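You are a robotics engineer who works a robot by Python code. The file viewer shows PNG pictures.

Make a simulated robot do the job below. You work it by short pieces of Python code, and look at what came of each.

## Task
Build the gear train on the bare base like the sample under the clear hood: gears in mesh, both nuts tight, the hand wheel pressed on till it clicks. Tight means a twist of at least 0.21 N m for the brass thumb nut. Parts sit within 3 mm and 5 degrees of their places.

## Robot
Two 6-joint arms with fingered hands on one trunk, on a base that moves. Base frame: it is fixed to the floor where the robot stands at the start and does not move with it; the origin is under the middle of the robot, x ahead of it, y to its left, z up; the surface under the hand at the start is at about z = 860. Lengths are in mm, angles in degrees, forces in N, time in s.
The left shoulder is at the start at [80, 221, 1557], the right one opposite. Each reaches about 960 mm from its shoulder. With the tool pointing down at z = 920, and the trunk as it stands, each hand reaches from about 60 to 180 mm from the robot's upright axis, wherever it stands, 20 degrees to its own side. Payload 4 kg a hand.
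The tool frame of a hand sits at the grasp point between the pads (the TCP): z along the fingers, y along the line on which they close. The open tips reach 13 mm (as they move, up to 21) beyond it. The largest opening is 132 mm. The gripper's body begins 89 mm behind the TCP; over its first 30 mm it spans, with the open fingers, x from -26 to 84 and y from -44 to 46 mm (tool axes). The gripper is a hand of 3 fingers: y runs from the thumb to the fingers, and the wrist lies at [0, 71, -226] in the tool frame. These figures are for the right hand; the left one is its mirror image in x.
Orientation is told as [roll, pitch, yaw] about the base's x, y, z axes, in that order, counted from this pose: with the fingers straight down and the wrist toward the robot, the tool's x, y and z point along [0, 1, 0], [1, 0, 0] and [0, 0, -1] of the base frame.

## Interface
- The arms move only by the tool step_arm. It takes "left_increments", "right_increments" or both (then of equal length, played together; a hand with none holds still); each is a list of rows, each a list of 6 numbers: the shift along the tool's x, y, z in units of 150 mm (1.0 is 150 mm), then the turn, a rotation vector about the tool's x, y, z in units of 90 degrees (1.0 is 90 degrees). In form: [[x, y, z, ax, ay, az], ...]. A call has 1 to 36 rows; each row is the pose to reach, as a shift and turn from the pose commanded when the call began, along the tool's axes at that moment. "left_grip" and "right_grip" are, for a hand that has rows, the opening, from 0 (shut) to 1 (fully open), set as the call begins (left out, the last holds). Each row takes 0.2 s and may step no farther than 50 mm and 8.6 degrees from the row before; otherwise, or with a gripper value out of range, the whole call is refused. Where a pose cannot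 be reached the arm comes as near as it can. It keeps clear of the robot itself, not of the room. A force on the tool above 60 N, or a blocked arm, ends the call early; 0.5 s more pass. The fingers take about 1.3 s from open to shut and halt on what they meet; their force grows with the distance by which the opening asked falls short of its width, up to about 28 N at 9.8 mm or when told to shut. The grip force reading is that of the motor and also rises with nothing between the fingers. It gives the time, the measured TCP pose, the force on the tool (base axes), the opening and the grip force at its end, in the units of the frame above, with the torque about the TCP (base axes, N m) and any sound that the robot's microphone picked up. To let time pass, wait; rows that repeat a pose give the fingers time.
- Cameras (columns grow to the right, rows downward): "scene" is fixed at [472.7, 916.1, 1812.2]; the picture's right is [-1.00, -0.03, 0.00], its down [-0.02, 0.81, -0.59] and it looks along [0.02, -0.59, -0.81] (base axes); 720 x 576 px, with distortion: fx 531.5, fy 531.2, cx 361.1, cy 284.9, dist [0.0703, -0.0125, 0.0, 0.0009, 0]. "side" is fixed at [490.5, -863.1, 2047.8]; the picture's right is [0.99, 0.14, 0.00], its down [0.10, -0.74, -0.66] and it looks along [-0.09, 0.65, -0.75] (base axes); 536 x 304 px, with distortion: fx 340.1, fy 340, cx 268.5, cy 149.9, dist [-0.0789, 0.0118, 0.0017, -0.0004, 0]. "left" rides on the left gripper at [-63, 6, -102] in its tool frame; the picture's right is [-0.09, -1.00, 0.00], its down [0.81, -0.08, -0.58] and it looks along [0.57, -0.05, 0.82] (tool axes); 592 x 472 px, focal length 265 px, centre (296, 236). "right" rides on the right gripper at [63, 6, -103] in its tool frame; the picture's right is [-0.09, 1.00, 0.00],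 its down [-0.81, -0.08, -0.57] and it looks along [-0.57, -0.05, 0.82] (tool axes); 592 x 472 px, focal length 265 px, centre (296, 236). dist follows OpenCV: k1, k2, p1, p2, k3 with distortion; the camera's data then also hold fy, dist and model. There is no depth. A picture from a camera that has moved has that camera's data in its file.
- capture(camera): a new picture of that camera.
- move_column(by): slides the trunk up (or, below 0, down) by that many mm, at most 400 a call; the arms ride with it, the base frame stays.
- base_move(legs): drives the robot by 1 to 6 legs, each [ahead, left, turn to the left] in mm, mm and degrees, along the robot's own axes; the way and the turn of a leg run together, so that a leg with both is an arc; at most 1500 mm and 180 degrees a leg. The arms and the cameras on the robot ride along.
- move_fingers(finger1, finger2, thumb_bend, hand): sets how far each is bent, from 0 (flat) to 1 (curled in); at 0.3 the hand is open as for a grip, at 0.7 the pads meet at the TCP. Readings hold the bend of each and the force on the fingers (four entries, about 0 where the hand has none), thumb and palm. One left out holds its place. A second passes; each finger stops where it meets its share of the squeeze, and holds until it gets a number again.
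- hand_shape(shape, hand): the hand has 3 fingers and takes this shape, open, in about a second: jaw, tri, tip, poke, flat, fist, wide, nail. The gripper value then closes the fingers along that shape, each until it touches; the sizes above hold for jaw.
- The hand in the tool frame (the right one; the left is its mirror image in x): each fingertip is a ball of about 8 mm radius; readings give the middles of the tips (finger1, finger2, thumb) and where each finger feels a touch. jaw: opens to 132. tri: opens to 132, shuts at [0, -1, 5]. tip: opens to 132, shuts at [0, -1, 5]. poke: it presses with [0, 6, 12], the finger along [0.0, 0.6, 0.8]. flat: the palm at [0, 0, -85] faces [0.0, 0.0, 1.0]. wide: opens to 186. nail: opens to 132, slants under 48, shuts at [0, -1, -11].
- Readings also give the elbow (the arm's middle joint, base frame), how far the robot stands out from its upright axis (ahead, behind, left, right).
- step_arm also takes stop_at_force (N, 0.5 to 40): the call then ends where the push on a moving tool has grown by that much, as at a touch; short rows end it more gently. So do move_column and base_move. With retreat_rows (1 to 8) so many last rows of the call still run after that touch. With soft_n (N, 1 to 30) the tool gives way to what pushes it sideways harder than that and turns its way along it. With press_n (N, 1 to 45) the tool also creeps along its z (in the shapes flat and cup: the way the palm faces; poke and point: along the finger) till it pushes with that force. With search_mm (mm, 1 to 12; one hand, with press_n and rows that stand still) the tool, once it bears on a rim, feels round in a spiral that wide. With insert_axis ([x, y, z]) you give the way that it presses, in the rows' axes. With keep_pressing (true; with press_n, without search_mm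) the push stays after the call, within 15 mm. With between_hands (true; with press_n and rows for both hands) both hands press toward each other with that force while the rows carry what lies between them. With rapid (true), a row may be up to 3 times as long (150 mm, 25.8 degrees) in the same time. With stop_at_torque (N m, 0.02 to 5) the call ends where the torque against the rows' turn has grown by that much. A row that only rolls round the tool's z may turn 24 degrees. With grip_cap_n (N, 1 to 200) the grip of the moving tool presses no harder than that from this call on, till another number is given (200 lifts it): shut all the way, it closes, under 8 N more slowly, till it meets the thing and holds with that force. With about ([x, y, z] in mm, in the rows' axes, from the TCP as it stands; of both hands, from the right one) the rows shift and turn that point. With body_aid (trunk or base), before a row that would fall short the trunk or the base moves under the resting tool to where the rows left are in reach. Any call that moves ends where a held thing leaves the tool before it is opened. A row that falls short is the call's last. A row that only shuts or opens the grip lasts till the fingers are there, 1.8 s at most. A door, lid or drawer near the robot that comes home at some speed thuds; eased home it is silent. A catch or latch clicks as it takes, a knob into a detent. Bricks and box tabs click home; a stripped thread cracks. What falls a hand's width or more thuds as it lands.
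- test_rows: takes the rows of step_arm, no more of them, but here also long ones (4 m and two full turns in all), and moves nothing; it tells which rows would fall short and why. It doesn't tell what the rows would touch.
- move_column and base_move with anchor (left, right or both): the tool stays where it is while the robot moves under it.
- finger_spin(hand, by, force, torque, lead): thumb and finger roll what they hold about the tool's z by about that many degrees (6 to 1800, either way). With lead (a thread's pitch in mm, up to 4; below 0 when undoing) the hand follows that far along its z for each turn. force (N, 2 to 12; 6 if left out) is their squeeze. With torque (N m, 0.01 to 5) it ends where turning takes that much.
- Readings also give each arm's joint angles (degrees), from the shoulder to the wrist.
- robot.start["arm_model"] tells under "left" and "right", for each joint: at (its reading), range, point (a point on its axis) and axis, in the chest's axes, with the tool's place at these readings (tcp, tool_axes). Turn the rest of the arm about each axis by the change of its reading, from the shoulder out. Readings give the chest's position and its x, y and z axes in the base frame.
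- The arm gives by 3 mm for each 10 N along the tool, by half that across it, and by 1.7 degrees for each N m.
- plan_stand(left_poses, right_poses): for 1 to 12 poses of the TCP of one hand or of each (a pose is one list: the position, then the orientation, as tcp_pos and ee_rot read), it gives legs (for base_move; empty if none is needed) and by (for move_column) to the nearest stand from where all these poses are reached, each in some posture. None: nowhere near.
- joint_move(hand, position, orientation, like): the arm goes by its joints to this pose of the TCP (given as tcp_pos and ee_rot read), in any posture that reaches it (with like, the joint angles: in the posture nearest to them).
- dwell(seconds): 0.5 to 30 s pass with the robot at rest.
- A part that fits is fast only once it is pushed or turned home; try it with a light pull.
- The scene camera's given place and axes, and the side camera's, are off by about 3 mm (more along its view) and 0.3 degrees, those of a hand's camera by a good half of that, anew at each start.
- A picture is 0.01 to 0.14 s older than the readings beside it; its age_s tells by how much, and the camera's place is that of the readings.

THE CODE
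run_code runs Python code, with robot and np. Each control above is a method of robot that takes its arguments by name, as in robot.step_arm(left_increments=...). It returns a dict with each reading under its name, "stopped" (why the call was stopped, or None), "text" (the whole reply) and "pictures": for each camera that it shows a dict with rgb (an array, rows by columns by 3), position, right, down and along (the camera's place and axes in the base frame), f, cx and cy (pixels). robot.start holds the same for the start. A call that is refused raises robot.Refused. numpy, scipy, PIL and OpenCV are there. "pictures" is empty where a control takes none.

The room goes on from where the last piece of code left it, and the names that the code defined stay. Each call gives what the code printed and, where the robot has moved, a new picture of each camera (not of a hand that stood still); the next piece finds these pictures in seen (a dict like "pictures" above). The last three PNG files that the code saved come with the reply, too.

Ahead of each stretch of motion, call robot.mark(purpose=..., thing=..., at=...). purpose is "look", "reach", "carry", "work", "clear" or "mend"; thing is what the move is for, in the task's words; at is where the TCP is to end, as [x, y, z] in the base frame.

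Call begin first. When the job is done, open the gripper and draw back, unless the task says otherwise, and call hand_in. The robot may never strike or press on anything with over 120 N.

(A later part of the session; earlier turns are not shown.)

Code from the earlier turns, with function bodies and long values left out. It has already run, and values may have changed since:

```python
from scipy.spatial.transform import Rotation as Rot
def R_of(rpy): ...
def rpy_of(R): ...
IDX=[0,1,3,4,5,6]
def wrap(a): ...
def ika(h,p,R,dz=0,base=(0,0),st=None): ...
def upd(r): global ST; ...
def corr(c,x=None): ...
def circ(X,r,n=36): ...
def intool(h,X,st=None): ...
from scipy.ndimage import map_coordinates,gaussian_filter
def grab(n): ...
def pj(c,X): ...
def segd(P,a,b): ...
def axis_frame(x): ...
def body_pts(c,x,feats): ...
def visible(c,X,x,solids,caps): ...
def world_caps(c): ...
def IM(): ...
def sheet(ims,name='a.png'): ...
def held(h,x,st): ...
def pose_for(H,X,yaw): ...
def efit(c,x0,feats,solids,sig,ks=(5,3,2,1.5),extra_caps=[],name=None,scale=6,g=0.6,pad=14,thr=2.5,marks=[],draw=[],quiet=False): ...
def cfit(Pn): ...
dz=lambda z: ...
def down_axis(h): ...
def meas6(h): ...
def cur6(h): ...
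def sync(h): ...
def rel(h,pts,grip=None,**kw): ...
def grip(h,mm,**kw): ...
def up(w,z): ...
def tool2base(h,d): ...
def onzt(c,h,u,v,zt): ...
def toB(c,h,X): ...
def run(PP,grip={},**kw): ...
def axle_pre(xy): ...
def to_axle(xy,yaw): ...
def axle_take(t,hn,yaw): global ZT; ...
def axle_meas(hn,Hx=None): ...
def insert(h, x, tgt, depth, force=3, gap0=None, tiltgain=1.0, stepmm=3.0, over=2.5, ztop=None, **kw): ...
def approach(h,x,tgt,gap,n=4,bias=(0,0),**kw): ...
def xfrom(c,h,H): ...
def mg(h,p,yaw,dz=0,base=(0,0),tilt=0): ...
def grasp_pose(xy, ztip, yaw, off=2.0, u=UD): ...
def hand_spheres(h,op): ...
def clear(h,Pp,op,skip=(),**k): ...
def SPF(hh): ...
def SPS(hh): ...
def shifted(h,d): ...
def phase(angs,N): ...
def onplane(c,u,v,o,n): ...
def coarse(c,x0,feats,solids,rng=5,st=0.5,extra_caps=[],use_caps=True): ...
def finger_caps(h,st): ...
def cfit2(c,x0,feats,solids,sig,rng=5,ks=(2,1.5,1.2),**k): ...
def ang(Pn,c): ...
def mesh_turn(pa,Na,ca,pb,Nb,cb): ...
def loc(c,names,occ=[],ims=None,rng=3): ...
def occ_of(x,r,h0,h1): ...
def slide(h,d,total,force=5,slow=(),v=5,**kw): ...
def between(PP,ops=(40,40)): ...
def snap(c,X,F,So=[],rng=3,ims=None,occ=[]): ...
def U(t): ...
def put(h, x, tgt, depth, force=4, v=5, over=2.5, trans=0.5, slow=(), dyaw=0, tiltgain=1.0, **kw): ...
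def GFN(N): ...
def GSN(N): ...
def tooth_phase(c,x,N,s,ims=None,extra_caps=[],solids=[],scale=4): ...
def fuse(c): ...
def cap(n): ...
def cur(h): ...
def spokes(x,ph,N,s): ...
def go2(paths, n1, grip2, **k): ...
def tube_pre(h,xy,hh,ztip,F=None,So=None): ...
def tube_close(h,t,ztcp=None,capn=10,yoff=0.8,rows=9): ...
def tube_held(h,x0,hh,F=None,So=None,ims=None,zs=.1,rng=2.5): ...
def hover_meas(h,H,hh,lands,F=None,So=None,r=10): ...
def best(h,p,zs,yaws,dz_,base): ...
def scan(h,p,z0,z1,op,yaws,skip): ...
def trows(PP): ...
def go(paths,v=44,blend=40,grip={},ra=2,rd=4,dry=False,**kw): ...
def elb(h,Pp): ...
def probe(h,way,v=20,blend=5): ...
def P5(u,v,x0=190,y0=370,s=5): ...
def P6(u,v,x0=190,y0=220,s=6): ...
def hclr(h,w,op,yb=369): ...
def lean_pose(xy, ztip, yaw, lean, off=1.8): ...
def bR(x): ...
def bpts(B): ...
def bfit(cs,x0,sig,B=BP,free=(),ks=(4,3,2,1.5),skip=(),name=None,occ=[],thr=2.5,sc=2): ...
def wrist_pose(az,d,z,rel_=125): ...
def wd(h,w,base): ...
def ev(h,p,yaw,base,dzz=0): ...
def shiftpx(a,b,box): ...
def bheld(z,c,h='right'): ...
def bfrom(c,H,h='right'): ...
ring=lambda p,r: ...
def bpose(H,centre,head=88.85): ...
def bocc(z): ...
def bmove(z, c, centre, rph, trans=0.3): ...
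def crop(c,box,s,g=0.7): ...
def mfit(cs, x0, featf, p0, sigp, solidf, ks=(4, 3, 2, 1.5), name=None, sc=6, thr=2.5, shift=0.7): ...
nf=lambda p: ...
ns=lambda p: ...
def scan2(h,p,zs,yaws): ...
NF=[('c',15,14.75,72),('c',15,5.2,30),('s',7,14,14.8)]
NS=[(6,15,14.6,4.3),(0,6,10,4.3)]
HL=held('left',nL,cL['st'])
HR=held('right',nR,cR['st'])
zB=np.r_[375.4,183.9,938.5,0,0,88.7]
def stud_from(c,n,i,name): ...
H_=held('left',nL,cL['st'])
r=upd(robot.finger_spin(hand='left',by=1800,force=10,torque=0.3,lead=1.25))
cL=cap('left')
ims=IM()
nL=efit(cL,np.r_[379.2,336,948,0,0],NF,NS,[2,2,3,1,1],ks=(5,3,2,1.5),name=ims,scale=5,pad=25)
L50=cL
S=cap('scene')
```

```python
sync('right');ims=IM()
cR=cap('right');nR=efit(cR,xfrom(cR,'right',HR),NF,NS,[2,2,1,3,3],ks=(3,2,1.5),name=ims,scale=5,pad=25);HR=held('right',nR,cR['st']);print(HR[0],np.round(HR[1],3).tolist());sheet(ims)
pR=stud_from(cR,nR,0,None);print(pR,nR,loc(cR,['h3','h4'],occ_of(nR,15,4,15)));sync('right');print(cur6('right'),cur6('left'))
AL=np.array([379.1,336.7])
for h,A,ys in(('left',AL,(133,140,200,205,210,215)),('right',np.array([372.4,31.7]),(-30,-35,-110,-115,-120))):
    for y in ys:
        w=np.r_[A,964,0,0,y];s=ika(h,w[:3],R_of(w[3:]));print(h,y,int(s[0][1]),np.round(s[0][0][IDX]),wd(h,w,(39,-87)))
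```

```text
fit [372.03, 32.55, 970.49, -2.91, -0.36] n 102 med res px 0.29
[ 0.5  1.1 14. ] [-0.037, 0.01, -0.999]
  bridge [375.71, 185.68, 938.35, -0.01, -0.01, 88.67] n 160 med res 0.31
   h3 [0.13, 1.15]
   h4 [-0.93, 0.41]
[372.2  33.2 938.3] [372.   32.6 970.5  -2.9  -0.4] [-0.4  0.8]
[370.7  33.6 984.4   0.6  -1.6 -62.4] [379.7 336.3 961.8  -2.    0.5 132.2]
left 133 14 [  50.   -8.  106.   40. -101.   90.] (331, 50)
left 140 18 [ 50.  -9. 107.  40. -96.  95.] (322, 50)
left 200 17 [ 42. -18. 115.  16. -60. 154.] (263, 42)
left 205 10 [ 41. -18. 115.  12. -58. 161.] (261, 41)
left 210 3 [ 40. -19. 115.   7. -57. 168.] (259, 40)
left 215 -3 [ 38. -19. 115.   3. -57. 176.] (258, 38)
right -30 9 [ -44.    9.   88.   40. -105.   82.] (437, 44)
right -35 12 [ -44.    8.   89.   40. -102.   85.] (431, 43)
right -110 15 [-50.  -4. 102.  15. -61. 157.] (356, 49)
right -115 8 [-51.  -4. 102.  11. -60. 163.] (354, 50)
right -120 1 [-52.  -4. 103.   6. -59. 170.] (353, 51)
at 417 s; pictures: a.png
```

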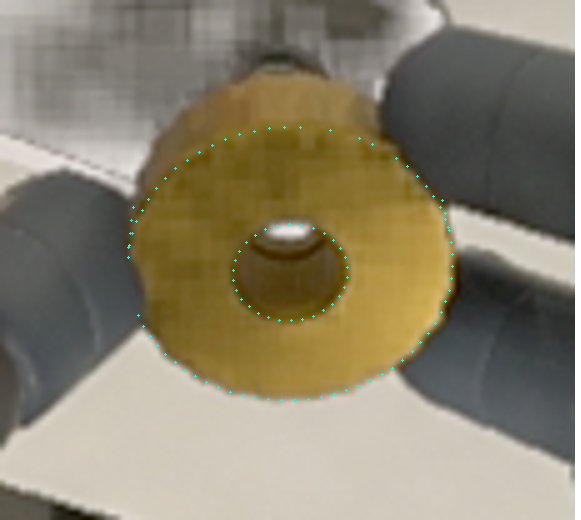

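```python
robot.mark(purpose='carry',thing='brass thumb nut',at=[372,33,965.5])
r=put('right',nR,np.array([372.0,32.7,964.3]),12.5,force=3,trans=0.0,tiltgain=0.7,over=2.5,v=2.5)
cR=cap('right');ims=IM();nR=efit(cR,xfrom(cR,'right',HR),NF,NS,[2,2,1,3,3],ks=(3,2,1.5),name=ims,scale=5,pad=25);H_=held('right',nR,cR['st']);print(H_[0],np.round(H_[1],3).tolist());sheet(ims);R29=cR
```

```text
shift [ 0.5  0.2  0.  -1.9  0.7  0. ] gap 6.2 expect z 965.8 11
t 420.2 stopped: stopped in row 11 (right hand): the force on the tool changed by as much as was asked; the commanded pose now lies on the row's line, as far along as the tool got | sound: None
right [371.7, 32.6, 966.6] [-1.4, -0.8, -62.2] F [0.1, 0.4, 0.6] T [0.03, 0.01, 0.03] w 21.4 g 11.8 ff [6.5, 6.3, 0.1, 0.1, 11.1, 0.1]
  err [ 0.5 -1.2  3.3 -0.1  0.1  0.2] tips [[11.9, 18.0, 5.7], [-11.7, 18.4, 4.3], [-0.2, -19.6, 3.6]] meanF None
  fit [372.63, 31.68, 952.46, -0.48, -0.6] n 101 med res px 0.21
[ 0.5  1.1 13.8] [-0.037, 0.02, -0.999]
at 420 s; pictures: scene, right, side, a.png
```

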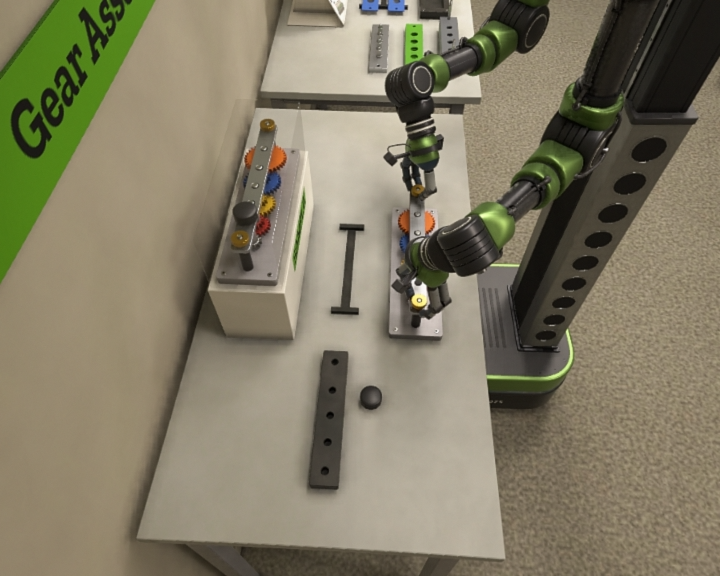

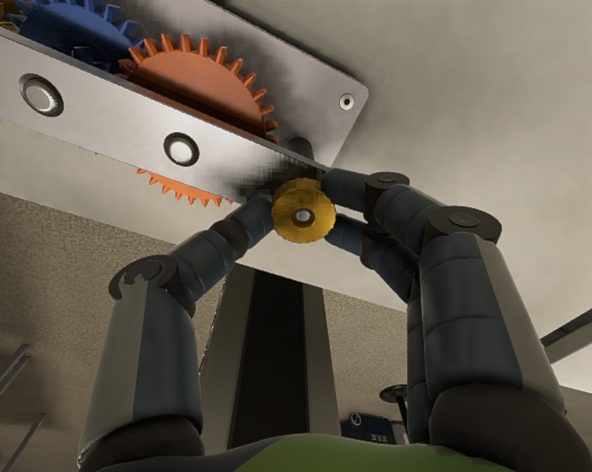

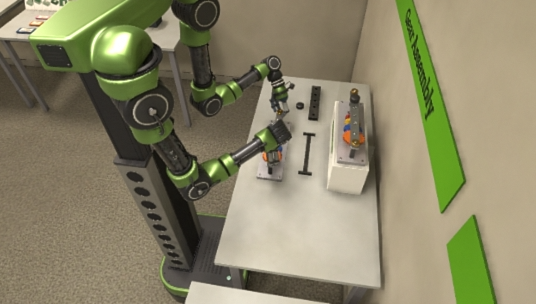

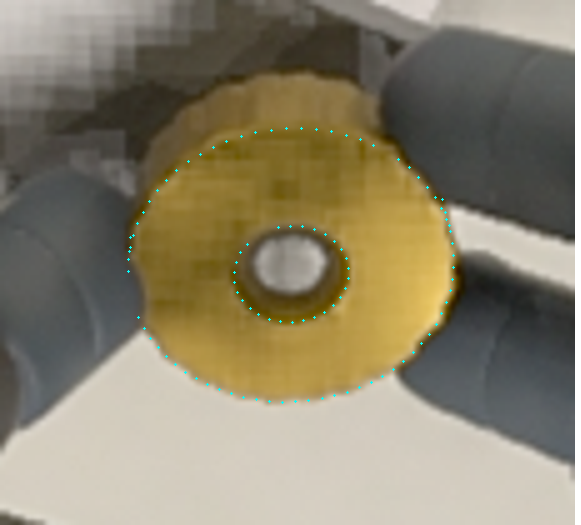

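```python
AX={'left':np.array([379.1,336.7]),'right':np.array([372.4,31.9])}
NZ={'left':949.3,'right':952.0}     # underside of each nut
YS={'left':(205.,131.),'right':(-37.,-112.)}
OFF=1.2
def npose(h,yaw,z): return np.r_[np.r_[AX[h],z]-R_of([0,0,yaw])@[0,OFF,0],0,0,yaw]
def gz(h): return max(NZ[h]+15.0,963.4)
def prof(n):
    v=np.ones(n);v[0]=0.6;v[-1]=0.45;return np.cumsum(v)/v.sum()
def look(h,ims=None):
    c=cap(h);x=efit(c,np.r_[AX[h],NZ[h],0,0],NF,NS,[2,2,2,.3,.3],ks=(4,3,2,1.5),name=ims,scale=4,pad=25,quiet=True)
    # the stud's end against the nut's top gives the height without pose errors
    o=np.r_[x[:2],x[2]+15];best=None;cc=corr(c);img=gaussian_filter(c['rgb'].astype(float).mean(2),0.5);tt=np.linspace(0,2*np.pi,40,endpoint=False)
    sc=[]
    for d in np.arange(-4,4.01,0.1):
        v=[]
        for rr in(2.5,3.5):
            p=pj(cc,np.c_[o[0]+rr*np.cos(tt),o[1]+rr*np.sin(tt),0*tt+o[2]+d]);v.append(map_coordinates(img,[p[:,1],p[:,0]],order=1))
        sc.append((np.mean(v[0]-v[1]),d))
    t=intool(h,x[:3],c['st']);print('  ',h,'nut',np.round(x[:3],1).tolist(),'in tool',np.round(t,1).tolist(),'stud out %.1f'%max(sc)[1]);return c,x,t
def brief(r,hs=('left','right')):
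    print('t',r['time_s'],r['stopped'],r.get('sound'))
    for h in hs: print('  ',h,np.round(meas6(h),1).tolist(),'F',r[h+'_contact_force'],'Tz',r[h+'_ft_torque'][2],'w',r[h+'_grip_width'],'g',r[h+'_grasp_force'])
robot.mark(purpose='work',thing='brass thumb nuts',at=[372,32,963.5])
a0=cur6('left');a1=npose('left',205,gz('left'));b0=cur6('right');X=b0[:3]+R_of(b0[3:])@H_[0]
ks=prof(10);PL=[];PR=[]
for i,k in enumerate(ks):
    w=npose('left',a0[5]+(205-a0[5])*k,a1[2]);e=max(0,1-(i+1)/2);PL.append(w+e*(a0-npose('left',a0[5],a1[2])))
    Rz=Rot.from_rotvec([0,0,np.radians((-112-b0[5])*k)]).as_matrix();rr=rpy_of(Rz@R_of(b0[3:]));PR.append(np.r_[X+Rz@(b0[:3]-X)+[0,0,-1.2*min(1,2*k)],rr])
print(trows({'left':PL,'right':PR})[:60])
r=run({'left':PL,'right':PR},{'left':37},stop_at_torque=0.2,quiet=True);brief(r)
ims=IM();look('left',ims);look('right',ims);sheet(ims)
```

```text
every row is in reach
left fingertips at the last pose, as n
t 422.7 None None
   left [380.0, 337.0, 965.4, 0.3, 0.2, 204.9] F [0.3, 0.2, 0.1] Tz 0.03 w 38.5 g 0.1
   right [373.8, 33.0, 965.5, -1.2, -0.8, -112.2] F [0.1, 0.0, 0.7] Tz 0.02 w 21.5 g 11.9
   left nut [378.2, 336.8, 950.9] in tool [-0.7, 0.9, 14.6] stud out 0.0
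   right nut [372.7, 32.1, 952.5] in tool [0.3, 1.0, 13.6] stud out -1.7
at 423 s; pictures: scene, right, left, side, a.png
```

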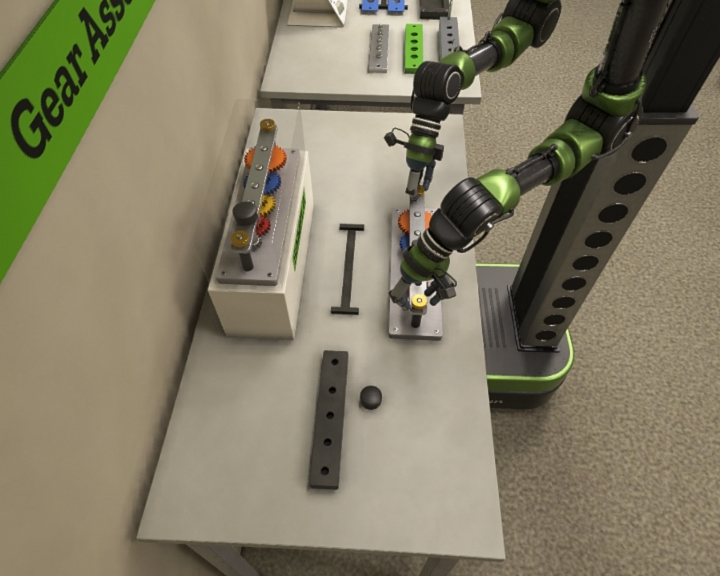

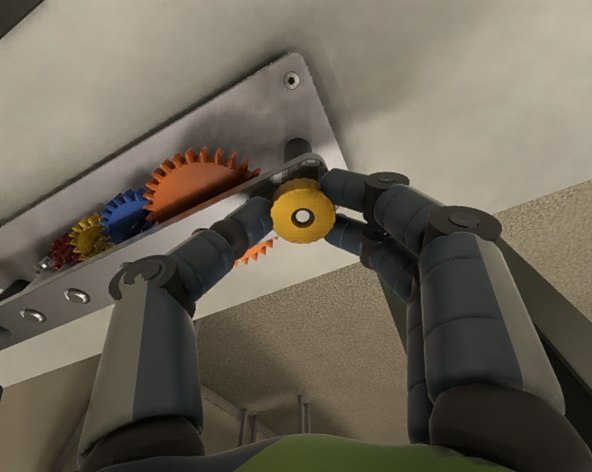

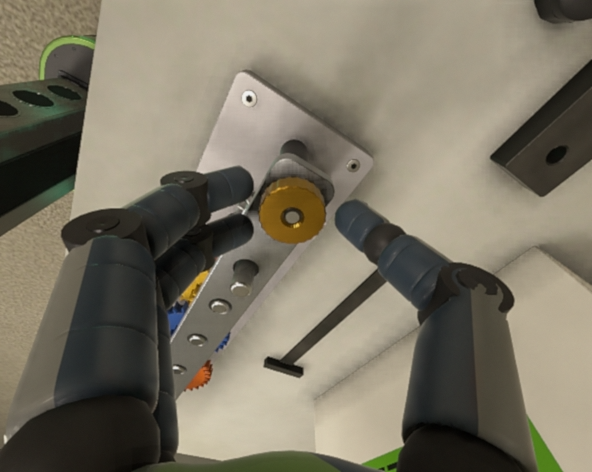

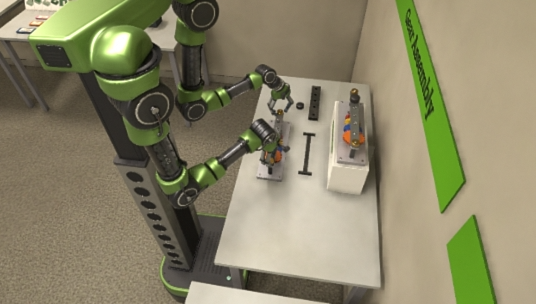

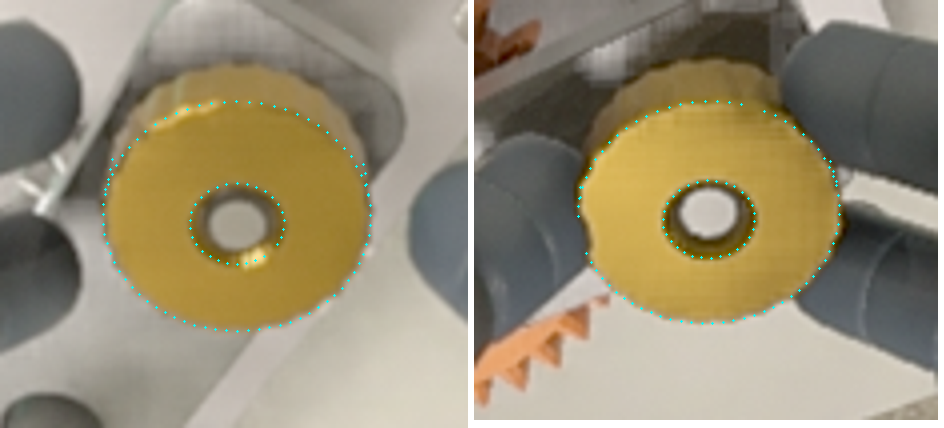

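```python
OTH={'left':'right','right':'left'};LOG=[]
def half(h,back=True,tq=0.15,capn=13,n0=6,n=10):
    o=OTH[h];PP={}
    y0=cur6(h)[5];y1=YS[h][1];w0=cur6(h);rows=[]
    for i in range(n0): rows.append(w0+(npose(h,y0,gz(h))-w0)*min(1,(i+1)/2))
    for k in prof(n): rows.append(npose(h,y0+(y1-y0)*k,gz(h)-0.4*k))
    PP[h]=rows;g={h:0}
    if back:
        w0=cur6(o);y0=w0[5];y1=YS[o][0];rows=[w0,w0,w0]
        for i,k in enumerate(prof(n0+n-3)): rows.append(npose(o,y0+(y1-y0)*k,gz(o))+max(0,1-(i+1)/3)*(w0-npose(o,y0,gz(o))))
        PP[o]=rows;g[o]=37
    r=run(PP,g,stop_at_torque=tq,grip_cap_n=capn,quiet=True);brief(r,PP.keys())
    NZ[h]-=0.26;LOG.append((h,r['stopped']));return r
NZ['right']=951.2;NZ['left']=949.4
for h in('left','right','left','right'):
    r=half(h)
    ims=IM();look('left',ims);look('right',ims)
    if r['stopped']: break
sheet(ims)
```

```text
t 426.4 None None
   left [380.2, 335.3, 965.2, 0.1, -0.3, 131.3] F [-0.8, 0.9, 0.5] Tz 0.04 w 21.5 g 9.1
   right [370.9, 32.2, 965.8, 0.1, 0.0, -36.8] F [-0.3, -0.2, 1.1] Tz 0.02 w 37.1 g 0.0
   left nut [379.2, 336.2, 949.8] in tool [0.2, 1.1, 14.9] stud out 0.2
   right nut [372.6, 31.5, 952.6] in tool [0.2, 2.1, 13.7] stud out -1.4
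t 431.0 None None
   right [372.7, 33.0, 964.3, 0.1, 0.3, -112.0] F [0.4, 0.7, -0.8] Tz 0.04 w 23.0 g 13.0
   left [380.6, 337.5, 963.4, 0.0, -0.2, 204.9] F [0.7, 0.2, 0.1] Tz 0.0 w 37.0 g 0.1
   left nut [378.5, 337.6, 950.5] in tool [-0.8, 1.2, 13.3] stud out 0.4
   right nut [372.4, 31.6, 951.0] in tool [0.1, 1.9, 13.2] stud out -1.5
t 435.6 None None
   left [379.8, 334.9, 963.4, 0.1, -0.1, 131.1] F [0.4, -1.8, 0.5] Tz 0.01 w 21.3 g 12.7
   right [371.1, 31.8, 966.1, 0.0, 0.0, -37.3] F [0.1, 0.9, 0.1] Tz -0.01 w 38.0 g 0.0
   left nut [378.6, 336.4, 949.8] in tool [-0.1, 1.4, 13.9] stud out 0.4
   right nut [371.8, 31.2, 951.9] in tool [-0.1, 1.6, 14.2] stud out -1.4
t 440.1 None None
   right [372.6, 32.3, 965.0, 0.2, -0.4, -112.1] F [1.4, -2.0, 0.3] Tz -0.01 w 24.4 g 13.1
   left [380.4, 337.1, 964.4, 0.1, -0.1, 205.0] F [0.6, 0.2, 0.0] Tz -0.01 w 36.1 g 0.0
   left nut [377.8, 338.1, 950.2] in tool [-0.7, 1.3, 13.9] stud out 0.7
   right nut [371.5, 31.9, 951.4] in tool [-0.4, 1.6, 13.8] stud out -1.3
at 440 s; pictures: scene, side, a.png
```

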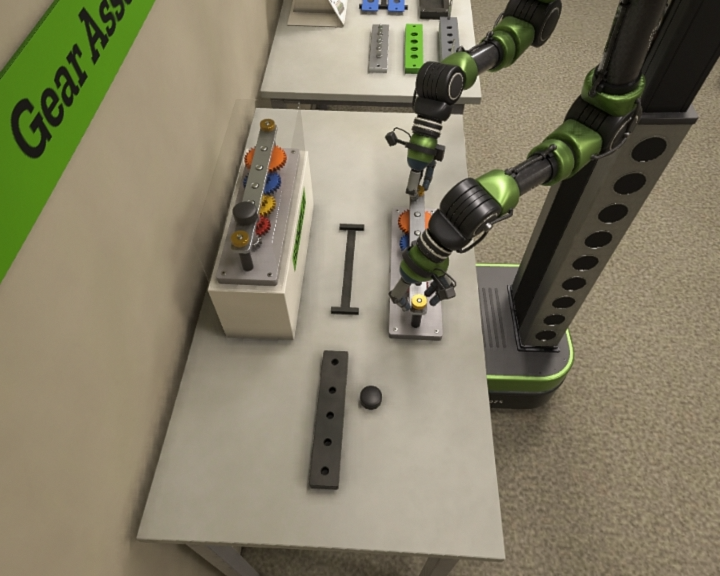

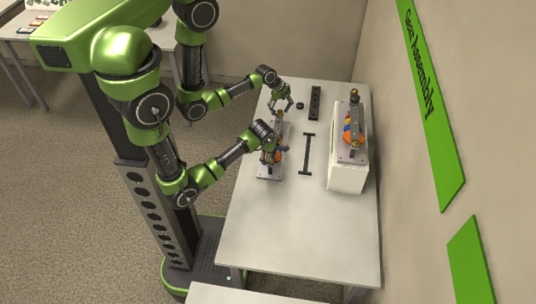

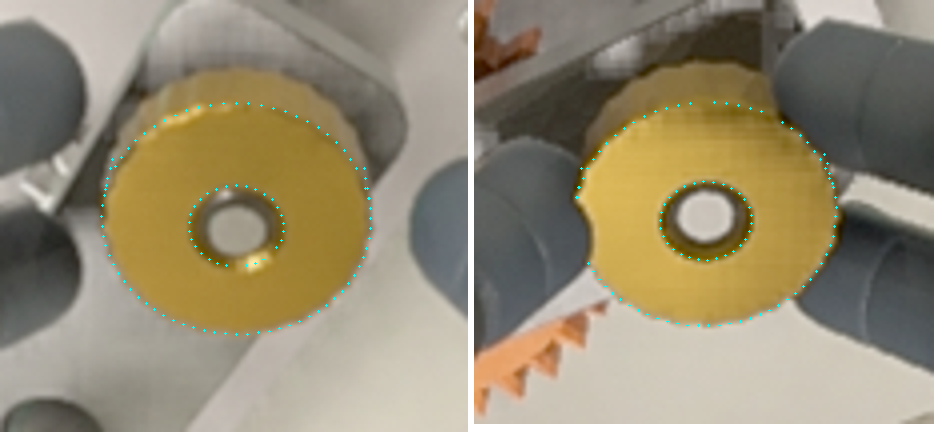

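```python
NZ['left']=949.2;NZ['right']=951.0
for h in('left','right')*5:
    r=half(h)
    ims=IM();look(h,ims)
    if r['stopped'] or abs(r[h+'_ft_torque'][2])>0.1 or np.linalg.norm(r[h+'_contact_force'])>8: break
look(OTH[h],ims);sheet(ims)
```

```text
t 444.7 None None
   left [379.9, 335.4, 962.5, -0.3, -0.1, 130.8] F [1.4, -0.3, -0.2] Tz 0.02 w 21.2 g 13.1
   right [371.2, 33.9, 965.8, 0.1, 0.2, -36.8] F [0.4, 0.4, -0.3] Tz 0.0 w 36.6 g 0.2
   left nut [379.0, 336.2, 948.5] in tool [0.3, 1.0, 14.1] stud out 0.7
t 449.3 None None
   right [373.5, 33.2, 965.6, -0.1, 0.1, -111.8] F [2.4, 0.1, 0.6] Tz 0.06 w 23.7 g 12.7
   left [380.3, 339.0, 965.2, 0.1, -0.1, 204.9] F [0.8, 0.8, 0.2] Tz 0.01 w 37.7 g 0.1
   right nut [372.0, 32.1, 951.6] in tool [-0.5, 1.9, 14.7] stud out -1.0
t 454.1 None None
   left [378.1, 334.3, 963.4, -0.2, 0.2, 131.0] F [3.0, 0.7, -0.4] Tz 0.05 w 22.2 g 13.2
   right [372.0, 33.2, 965.4, 0.0, -0.1, -36.9] F [-0.4, -0.1, 0.3] Tz -0.02 w 38.4 g 0.0
   left nut [378.3, 336.1, 949.5] in tool [0.4, 1.0, 14.4] stud out 0.9
t 458.8 None None
   right [372.5, 32.2, 965.1, 0.1, -0.2, -112.1] F [1.3, 1.2, 0.2] Tz 0.01 w 24.2 g 12.6
   left [380.1, 337.6, 964.2, 0.1, 0.1, 205.2] F [0.2, 0.4, 1.1] Tz 0.0 w 37.6 g 0.1
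   right nut [371.7, 31.2, 951.1] in tool [-0.1, 1.5, 14.3] stud out -0.7
t 463.5 None None
   left [380.5, 335.7, 962.8, 0.3, -0.2, 131.1] F [-0.1, -1.4, -0.9] Tz -0.01 w 21.9 g 13.4
   right [369.6, 32.2, 966.3, 0.0, -0.3, -37.0] F [-0.4, -0.6, 0.6] Tz -0.01 w 35.9 g 0.0
   left nut [379.2, 336.8, 948.1] in tool [0.4, 1.3, 14.6] stud out 1.1
t 467.3 None None
   right [373.2, 34.3, 967.1, -0.2, -0.1, -111.9] F [0.4, 2.2, -0.5] Tz 0.02 w 20.4 g 9.6
   left [382.1, 337.2, 963.9, -0.1, -0.1, 204.8] F [1.0, -0.2, -0.1] Tz -0.02 w 37.7 g 0.2
   right nut [372.1, 32.1, 951.7] in tool [-0.0, 1.6, 14.7] stud out -0.5
t 471.8 None None
   left [379.4, 336.4, 964.1, -0.2, 0.0, 130.8] F [2.9, -0.7, 0.1] Tz 0.02 w 23.5 g 13.2
   right [372.2, 31.8, 964.3, 0.0, 0.1, -37.0] F [-0.2, 0.0, 0.7] Tz 0.01 w 35.9 g 0.0
   left nut [378.6, 336.7, 949.5] in tool [0.5, 0.6, 14.1] stud out 1.4
t 476.3 None None
   right [373.2, 33.5, 965.2, 0.0, 0.3, -112.3] F [0.6, 0.9, -1.0] Tz 0.02 w 21.6 g 13.0
   left [380.5, 337.9, 963.4, -0.2, 0.0, 205.1] F [-0.4, 0.9, 0.4] Tz -0.02 w 38.5 g 0.2
   right nut [372.4, 32.3, 951.2] in tool [-0.1, 1.3, 13.6] stud out -0.3
t 481.2 None None
   left [379.8, 336.5, 962.9, 0.3, 0.3, 131.0] F [-0.4, 1.9, -1.1] Tz 0.01 w 22.8 g 9.1
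   right [369.9, 32.0, 964.1, -0.1, -0.2, -37.0] F [0.3, -0.2, 0.3] Tz 0.02 w 36.7 g 0.1
   left nut [378.8, 336.3, 949.1] in tool [0.2, 0.5, 14.0] stud out 1.5
t 485.7 None None
   right [372.7, 32.9, 964.4, -0.2, -0.2, -111.8] F [-0.7, 1.1, 0.8] Tz 0.04 w 22.0 g 12.9
   left [380.3, 336.1, 963.5, 0.0, -0.1, 205.0] F [0.3, -0.4, 0.0] Tz 0.01 w 37.9 g 0.0
   right nut [371.7, 32.2, 950.7] in tool [0.2, 1.3, 13.7] stud out 0.0
   left nut [378.5, 337.1, 949.1] in tool [-0.9, 1.0, 13.8] stud out 2.2
at 486 s; pictures: scene, side, a.png
```

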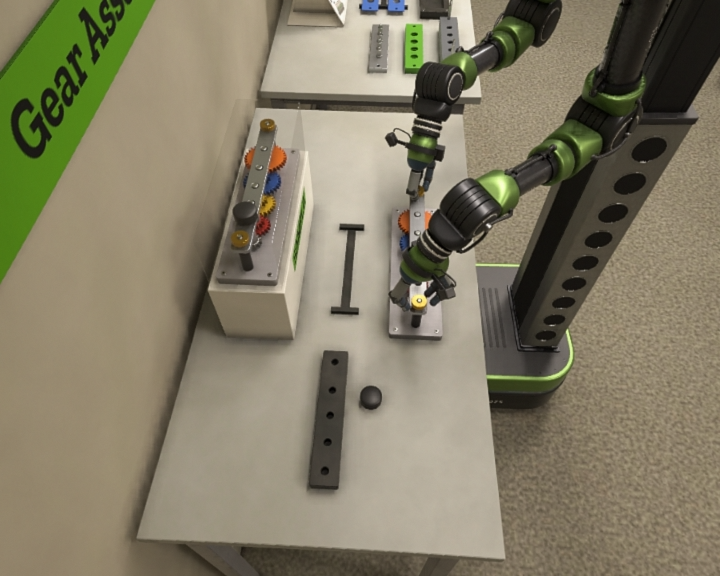

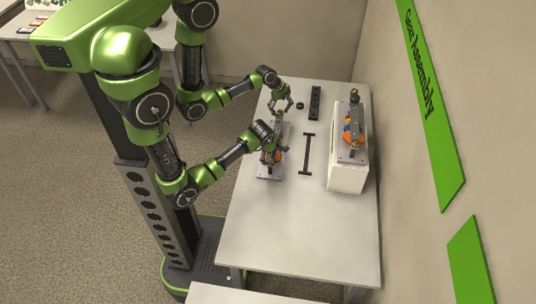

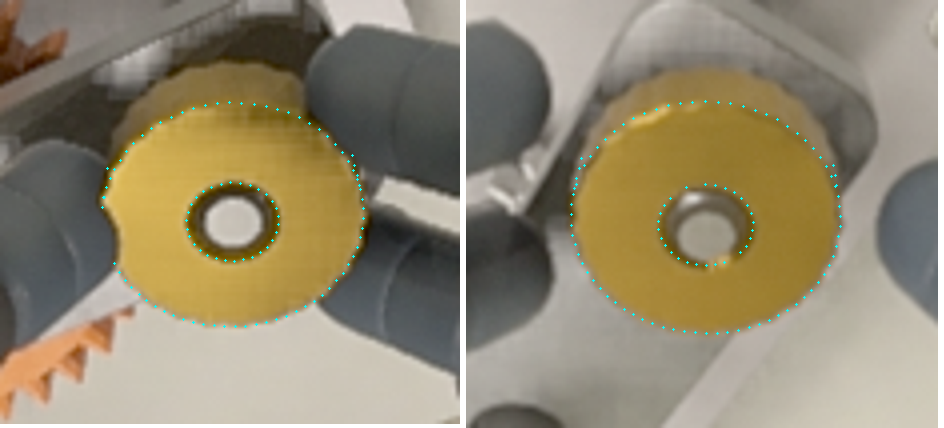

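```python
NZ['left']=948.2;NZ['right']=949.8
for h in('left','right')*5:
    r=half(h)
    ims=IM();look(h,ims)
    if r['stopped'] or abs(r[h+'_ft_torque'][2])>0.1 or np.linalg.norm(r[h+'_contact_force'])>8: break
look(OTH[h],ims);sheet(ims);print(r['text'][:700])
```

```text
t 490.5 None None
   left [379.1, 335.1, 962.2, -0.3, -0.1, 131.2] F [1.3, 0.6, 1.2] Tz 0.03 w 23.1 g 13.1
   right [370.7, 32.9, 965.1, 0.1, 0.1, -37.1] F [0.3, 0.0, 0.2] Tz 0.0 w 36.1 g 0.1
   left nut [378.9, 336.0, 947.8] in tool [-0.0, 0.7, 14.2] stud out 1.8
t 495.0 None None
   right [374.1, 32.0, 964.1, 0.1, 0.1, -112.0] F [-0.6, 1.1, 0.4] Tz 0.0 w 19.9 g 8.7
   left [381.0, 337.6, 963.9, -0.1, -0.1, 205.1] F [-0.3, 0.3, 0.4] Tz 0.04 w 36.7 g 0.1
   right nut [372.9, 31.3, 950.0] in tool [-0.7, 1.7, 14.1] stud out 0.3
t 499.5 None None
   left [381.9, 336.4, 961.9, -0.3, 0.0, 131.2] F [2.9, -0.8, -0.4] Tz 0.04 w 20.6 g 13.2
   right [371.1, 33.4, 965.5, 0.2, 0.1, -37.3] F [-0.3, -0.5, -0.8] Tz 0.01 w 35.9 g 0.0
   left nut [380.2, 336.6, 947.7] in tool [0.4, 1.4, 14.4] stud out 2.0
t 504.1 None None
   right [373.4, 33.3, 963.8, 0.1, -0.1, -111.9] F [1.4, 1.4, -0.6] Tz 0.02 w 21.0 g 9.1
   left [379.8, 336.4, 964.0, 0.4, -0.3, 204.8] F [0.1, -0.9, -0.3] Tz 0.02 w 36.5 g 0.3
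   right nut [371.7, 31.6, 949.5] in tool [-0.4, 1.5, 14.1] stud out 0.5
t 507.7 None None
   left [379.9, 335.1, 962.1, 0.1, 0.0, 130.9] F [5.1, 0.0, -0.2] Tz 0.04 w 20.2 g 13.1
   right [371.5, 33.5, 964.0, 0.0, 0.0, -36.9] F [0.8, -0.4, -0.3] Tz -0.03 w 37.4 g 0.1
   left nut [379.2, 335.9, 947.2] in tool [0.7, 0.8, 15.0] stud out 2.2
t 513.0 None None
   right [372.9, 33.3, 963.4, 0.2, -0.1, -111.8] F [-0.4, 0.3, 0.4] Tz 0.03 w 23.2 g 13.2
   left [379.1, 338.9, 964.7, 0.0, 0.1, 205.0] F [0.0, 0.6, -0.1] Tz 0.0 w 36.7 g 0.1
   right nut [371.6, 31.5, 949.3] in tool [-0.2, 1.6, 13.8] stud out 0.8
t 517.9 None None
   left [380.0, 335.9, 961.7, 0.0, 0.0, 130.8] F [2.7, 4.1, -0.3] Tz 0.04 w 21.9 g 13.0
   right [370.8, 32.3, 963.8, -0.3, 0.2, -37.2] F [-0.3, 0.6, -0.2] Tz 0.01 w 38.2 g 0.0
   left nut [379.3, 336.0, 946.1] in tool [0.8, 0.9, 15.5] stud out 2.4
t 523.2 None None
   right [372.4, 32.4, 962.8, 0.0, 0.3, -111.7] F [0.1, 1.0, 0.4] Tz 0.06 w 24.0 g 9.6
   left [379.3, 335.8, 963.3, -0.3, 0.1, 205.0] F [-1.1, 0.2, 0.5] Tz 0.01 w 37.1 g 0.2
   right nut [372.0, 31.9, 949.1] in tool [-0.1, 0.8, 14.5] stud out 1.1
t 527.7 None None
   left [380.0, 336.1, 961.3, -0.1, 0.0, 131.0] F [2.5, 1.2, -0.1] Tz 0.04 w 21.7 g 13.0
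   right [370.0, 33.6, 964.3, 0.1, 0.0, -37.2] F [0.2, -0.2, 0.8] Tz 0.0 w 37.5 g 0.1
   left nut [379.7, 336.5, 946.5] in tool [0.5, 0.4, 15.4] stud out 2.5
t 532.3 None None
   right [373.4, 32.0, 963.5, 0.2, -0.3, -112.2] F [-1.2, 0.9, 0.4] Tz 0.06 w 21.4 g 12.8
   left [380.5, 336.9, 964.0, 0.2, 0.0, 205.1] F [-0.2, 0.3, 0.5] Tz 0.01 w 35.2 g 0.1
   right nut [372.6, 32.2, 949.1] in tool [-0.9, 0.9, 14.7] stud out 1.3
   left nut [378.9, 337.1, 947.7] in tool [-0.3, 0.2, 16.0] stud out 3.3
time_s: 532.3
left_tcp_pos: [380.5, 336.9, 964.0]
left_ee_rot: [0.2, 0.0, -154.9]
left_contact_force: [-0.2, 0.3, 0.5]
left_ft_torque: [-0.04, -0.02, 0.01]
left_grip_width: 35.2
left_grasp_force: 0.1
left_shape: tip
left_bend: [0.59, 0.59, 0.6]
left_finger forces: [0.1, 0.1, 0.0, 0.1, 0.1, 0.0]
left_fingertips: [[-12.0, 25.1, 5.2], [11.6, 26.3, 5.6], [-0.4, -26.4, 4.9]]
left_joint angles: [41.6, -18.2, 0.0, 114.8, 12.6, -58.3, 160.7]
left_elbow: [53.8, 78.0, 1187.4]
right_tcp_pos: [373.4, 32.0, 963.5]
right_ee_rot: [0.2, -0.3, -112.2]
right_contact_force: [-1.2, 0.9, 0.4]
right_ft_torque: [-0.02, -0.01, 0.06]
right_grip_width: 21.4
right_grasp_force: 12.8
right_shape: tip
right_bend: [0.65,
at 532 s; pictures: scene, side, a.png
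```

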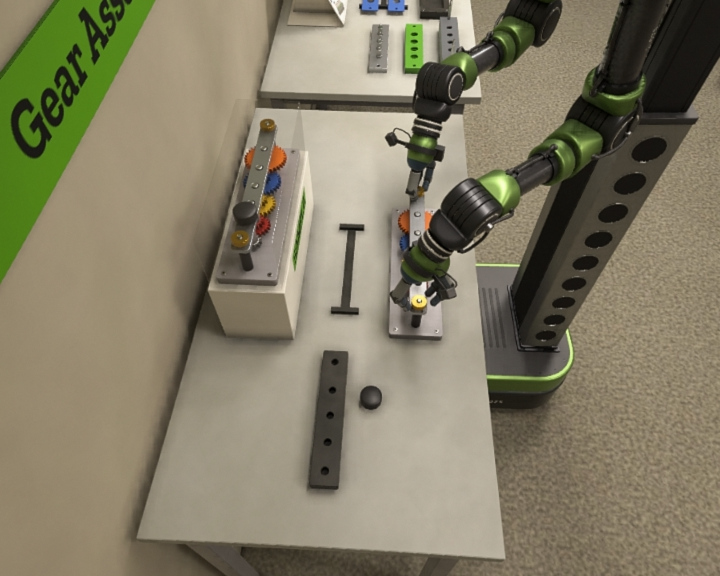

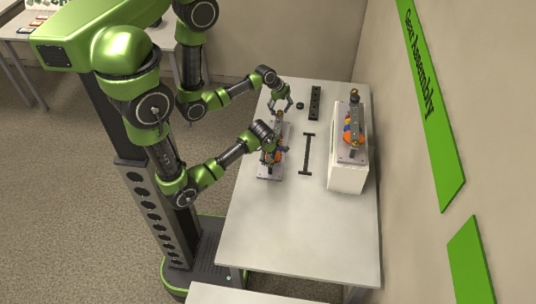

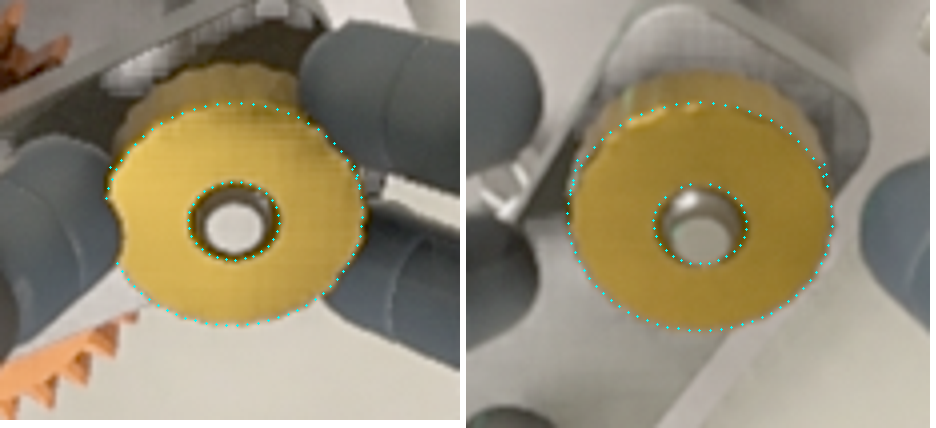

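```python
NZ['left']=947;NZ['right']=948.5
for h in('left','right')*3:
    r=half(h)
    ims=IM();look(h,ims)
    if r['stopped'] or abs(r[h+'_ft_torque'][2])>0.1 or np.linalg.norm(r[h+'_contact_force'])>8: break
look(OTH[h],ims);sheet(ims);print(r['text'][:700])
```

```text
t 536.9 None None
   left [380.0, 335.8, 963.4, -0.1, 0.2, 130.8] F [2.8, -0.6, 0.1] Tz 0.02 w 21.8 g 13.2
   right [372.5, 33.7, 964.0, 0.3, 0.2, -36.9] F [-0.4, -0.1, 1.0] Tz 0.01 w 37.1 g 0.0
   left nut [379.4, 336.6, 946.9] in tool [0.3, 1.0, 16.8] stud out 2.8
t 540.7 None None
   right [373.2, 32.2, 962.9, 0.1, -0.1, -112.1] F [-0.3, 1.2, 0.2] Tz 0.06 w 20.7 g 12.7
   left [379.9, 338.0, 962.9, -0.1, -0.2, 204.9] F [0.4, -0.8, -0.4] Tz -0.03 w 36.5 g 0.0
   right nut [372.5, 31.5, 948.9] in tool [-0.1, 1.3, 14.1] stud out 1.5
t 545.7 stopped in row 16 (left hand): the torque grew by the amount asked; the commanded pose is now the measured one None
   left [378.5, 335.2, 964.6, -0.1, 0.0, 133.1] F [1.8, 0.0, 0.3] Tz 0.09 w 21.5 g 12.8
   right [371.7, 32.6, 964.9, 0.0, 0.0, -37.8] F [0.0, 0.4, 0.1] Tz 0.0 w 36.8 g 0.0
   left nut [378.8, 335.8, 947.3] in tool [-0.3, 1.2, 17.1] stud out 2.9
   right nut [372.4, 31.3, 949.0] in tool [-0.8, 1.2, 15.7] stud out 1.6
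time_s: 545.7
left_tcp_pos: [378.5, 335.2, 964.6]
left_ee_rot: [-0.1, 0.0, 133.1]
left_contact_force: [1.8, 0.0, 0.3]
left_ft_torque: [0.01, -0.01, 0.09]
left_grip_width: 21.5
left_grasp_force: 12.8
left_shape: tip
left_bend: [0.64, 0.65, 0.63]
left_finger forces: [6.4, 7.4, 0.0, 0.0, 12.9, 0.1]
left_fingertips: [[-12.1, 18.1, 5.1], [12.0, 17.2, 5.1], [-0.7, -19.0, 3.8]]
left_touch: [[-7.5, 13.3, 5.2], [8.3, 11.7, 4.4], [-0.1, -13.5, 4.0]]
left_joint angles: [50.0, -7.8, 0.0, 105.8, 40.5, -100.4, 89.8]
left_elbow: [107.2, 120.0, 1179.6]
right_tcp_pos: [371.7, 32.6, 964.9]
right_ee_rot: [0.0, 0.0, -37.8]
right_contact_force: [0.0, 0.4, 0.1]
right_ft_torque: [0.06, -0.01, 0.0]
right_grip_width
at 546 s; pictures: scene, right, left, side, a.png
```

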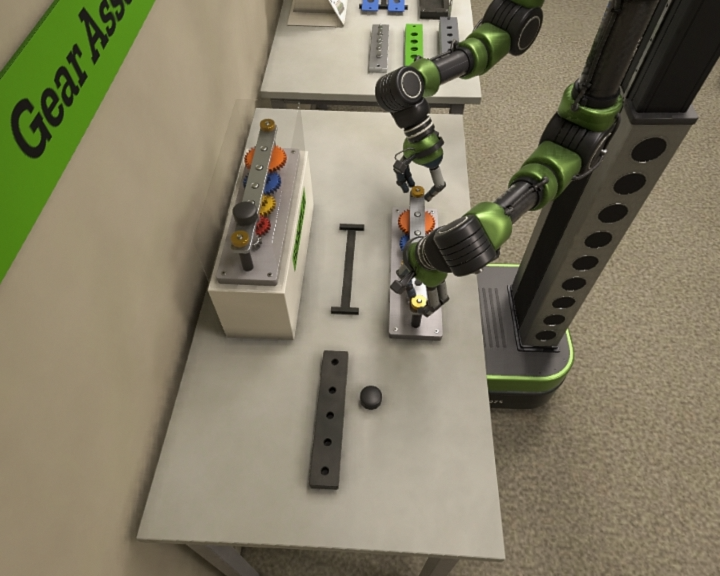

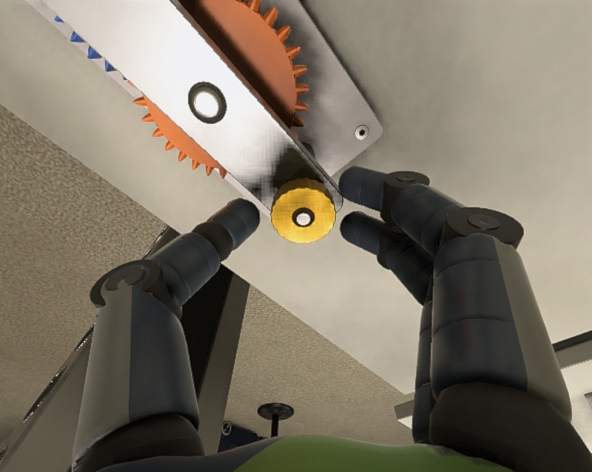

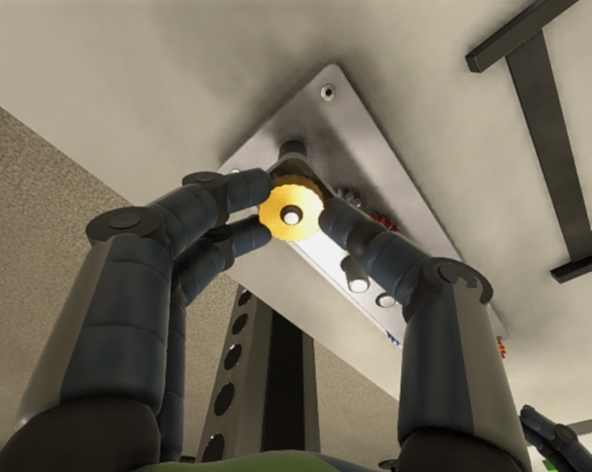

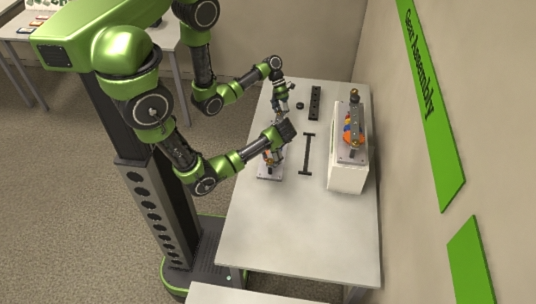

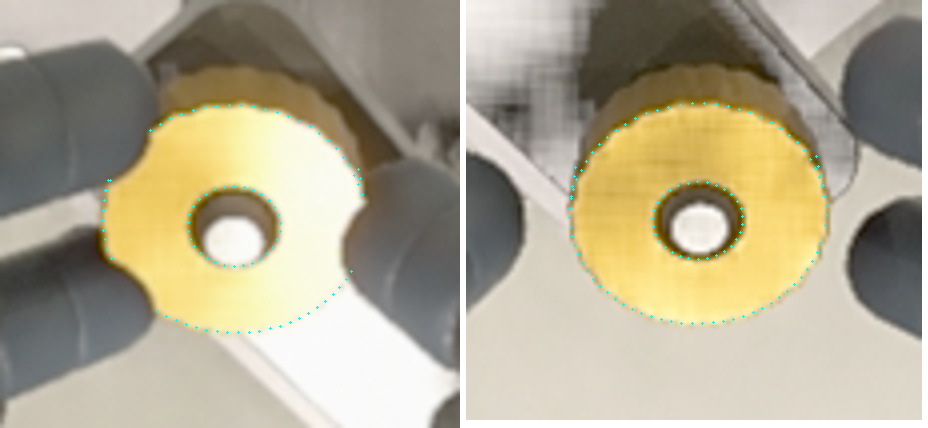

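```python
def gz(h): return max(NZ[h]+15.0,962.7)
NZ['left']=947;NZ['right']=948.2
r=half('right');look('right');look('left')
def tighten(h,back=True,tq=0.28,capn=22,n0=8,step_=3.0,total=60):
    o=OTH[h];PP={};y0=cur6(h)[5];w0=cur6(h);rows=[]
    for i in range(n0): rows.append(w0+(npose(h,y0,gz(h))-w0)*min(1,(i+1)/2))
    for a_ in np.arange(step_,total+.1,step_): rows.append(npose(h,y0-a_,gz(h)))
    PP[h]=rows;g={h:0}
    if back:
        w0=cur6(o);y0=w0[5];y1=YS[o][0];rr=[w0,w0,w0]
        for i,k in enumerate(prof(10)): rr.append(npose(o,y0+(y1-y0)*k,gz(o))+max(0,1-(i+1)/3)*(w0-npose(o,y0,gz(o))))
        PP[o]=rr+[rr[-1]]*(len(rows)-len(rr));g[o]=37
    r=run(PP,g,stop_at_torque=tq,grip_cap_n=capn,quiet=True);brief(r,PP.keys());return r
if not r['stopped']:
    Lpre=cap('left')
    r=tighten('left');print(r['text'][:600]);ims=IM();Lpost,_,_=look('left',ims);look('right',ims);sheet(ims)
```

```text
t 550.2 None None
   right [373.5, 32.9, 961.8, 0.2, 0.1, -112.0] F [1.5, -1.4, 0.3] Tz 0.06 w 22.4 g 12.9
   left [382.9, 337.9, 961.5, 0.1, 0.1, 204.6] F [0.3, 0.2, 0.3] Tz 0.02 w 37.3 g 0.0
   right nut [372.1, 31.9, 948.4] in tool [-0.5, 1.5, 13.2] stud out 1.8
   left nut [379.2, 338.2, 947.1] in tool [-1.7, 2.5, 14.1] stud out 3.8
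t 556.5 stopped in row 16 (left hand): the torque grew by the amount asked; the commanded pose is now the measured one None
   left [381.3, 334.9, 959.9, 0.2, 0.0, 183.9] F [2.1, -0.4, 0.2] Tz 0.21 w 22.2 g 22.3
   right [371.7, 33.1, 962.6, -0.2, 0.1, -37.1] F [0.1, -0.6, -0.3] Tz -0.02 w 35.6 g 0.0
time_s: 556.5
left_tcp_pos: [381.3, 334.9, 959.9]
left_ee_rot: [0.2, 0.0, -176.1]
left_contact_force: [2.1, -0.4, 0.2]
left_ft_torque: [-0.01, 0.05, 0.21]
left_grip_width: 22.2
left_grasp_force: 22.3
left_shape: tip
left_bend: [0.64, 0.65, 0.63]
left_finger forces: [10.3, 12.3, 0.1, 0.0, 22.4, 0.0]
left_fingertips: [[-11.7, 18.1, 5.1], [12.1, 17.1, 4.1], [0.3, -18.2, 2.7]]
left_touch: [[-9.4, 13.8, 4.5], [8.5, 12.8, 4.6], [1.3, -13.3, 3.0]]
left_joint angles: [45.9, -16.1, 0.0, 112.7, 27.9, -67.3, 134.0]
left_elbow: [68.0, 83.3, 1187.6]
right_tcp_pos: [371.7, 33.1, 962.6]
right_ee_rot: [-0.2, 
   left nut [378.7, 335.5, 945.5] in tool [-0.3, 1.9, 15.2] stud out 3.1
   right nut [372.2, 31.8, 949.2] in tool [-0.4, 1.9, 14.2] stud out 1.9
at 557 s; pictures: scene, left, side, a.png
```

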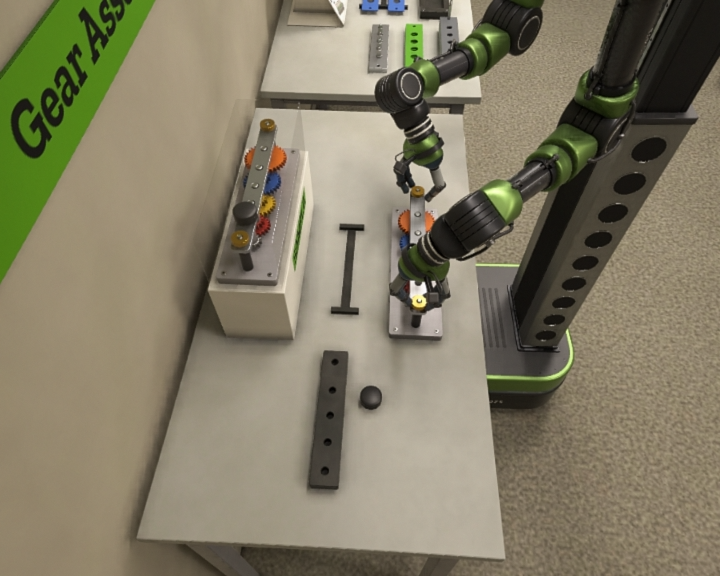

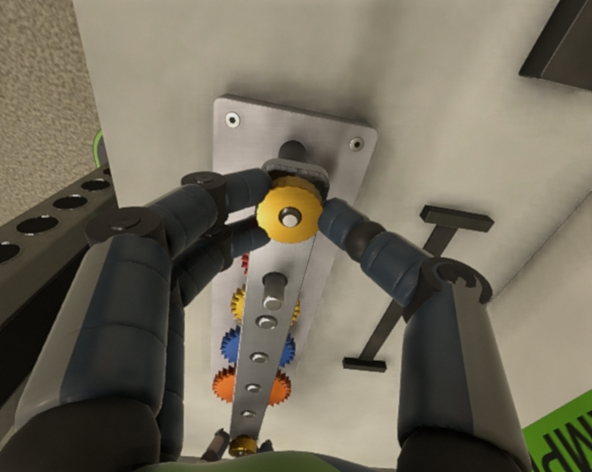

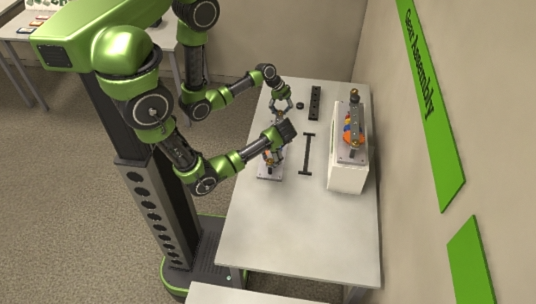

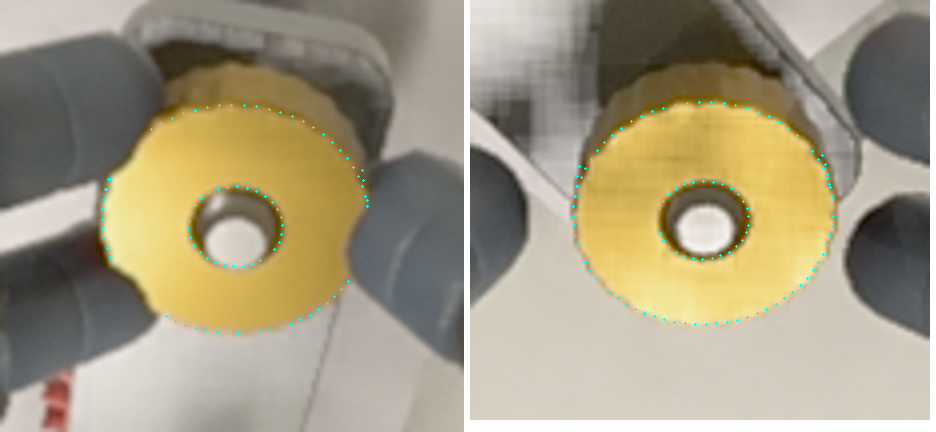

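```python
def nudge(h,degs,tq=0.17):
    w0=cur6(h);X=np.r_[AX[h],w0[2]];X=w0[:3]+R_of(w0[3:])@[0,1.6,0];rows=[]
    for a_ in degs:
        Rz=Rot.from_rotvec([0,0,np.radians(-a_)]).as_matrix();rr=rpy_of(Rz@R_of(w0[3:]));rr[2]=w0[5]+wrap(rr[2]-w0[5]);rows.append(np.r_[X+Rz@(w0[:3]-X),rr])
    r=run({h:rows},stop_at_torque=tq,quiet=True);brief(r,[h]);T_=[r[h+'_ft_torque'][2]]
    for i in range(3): T_.append(robot.capture(camera='side')[h+'_ft_torque'][2] if False else None)
    return r
r=nudge('left',[1.5,3,4.5,6,6,6]);print(r['left_ft_torque'],r['left_touch'],r.get('left_mean force'))
q=robot.capture(camera='left');print([k for k in q if k!='pictures']);print(q.get('left_ft_torque'))
```

```text
t 559.6 None None
   left [381.3, 334.6, 960.0, -0.2, -0.1, 178.0] F [0.6, -1.2, -0.5] Tz 0.32 w 22.5 g 22.2
[-0.01, 0.03, 0.32] [[-8.5, 13.1, 5.1], [8.8, 12.9, 4.0], [0.1, -12.5, 2.9]] [0.54, -0.64, 0.17]
['stopped', 'text', 'taken']
None
at 560 s; pictures: scene, left, side
```

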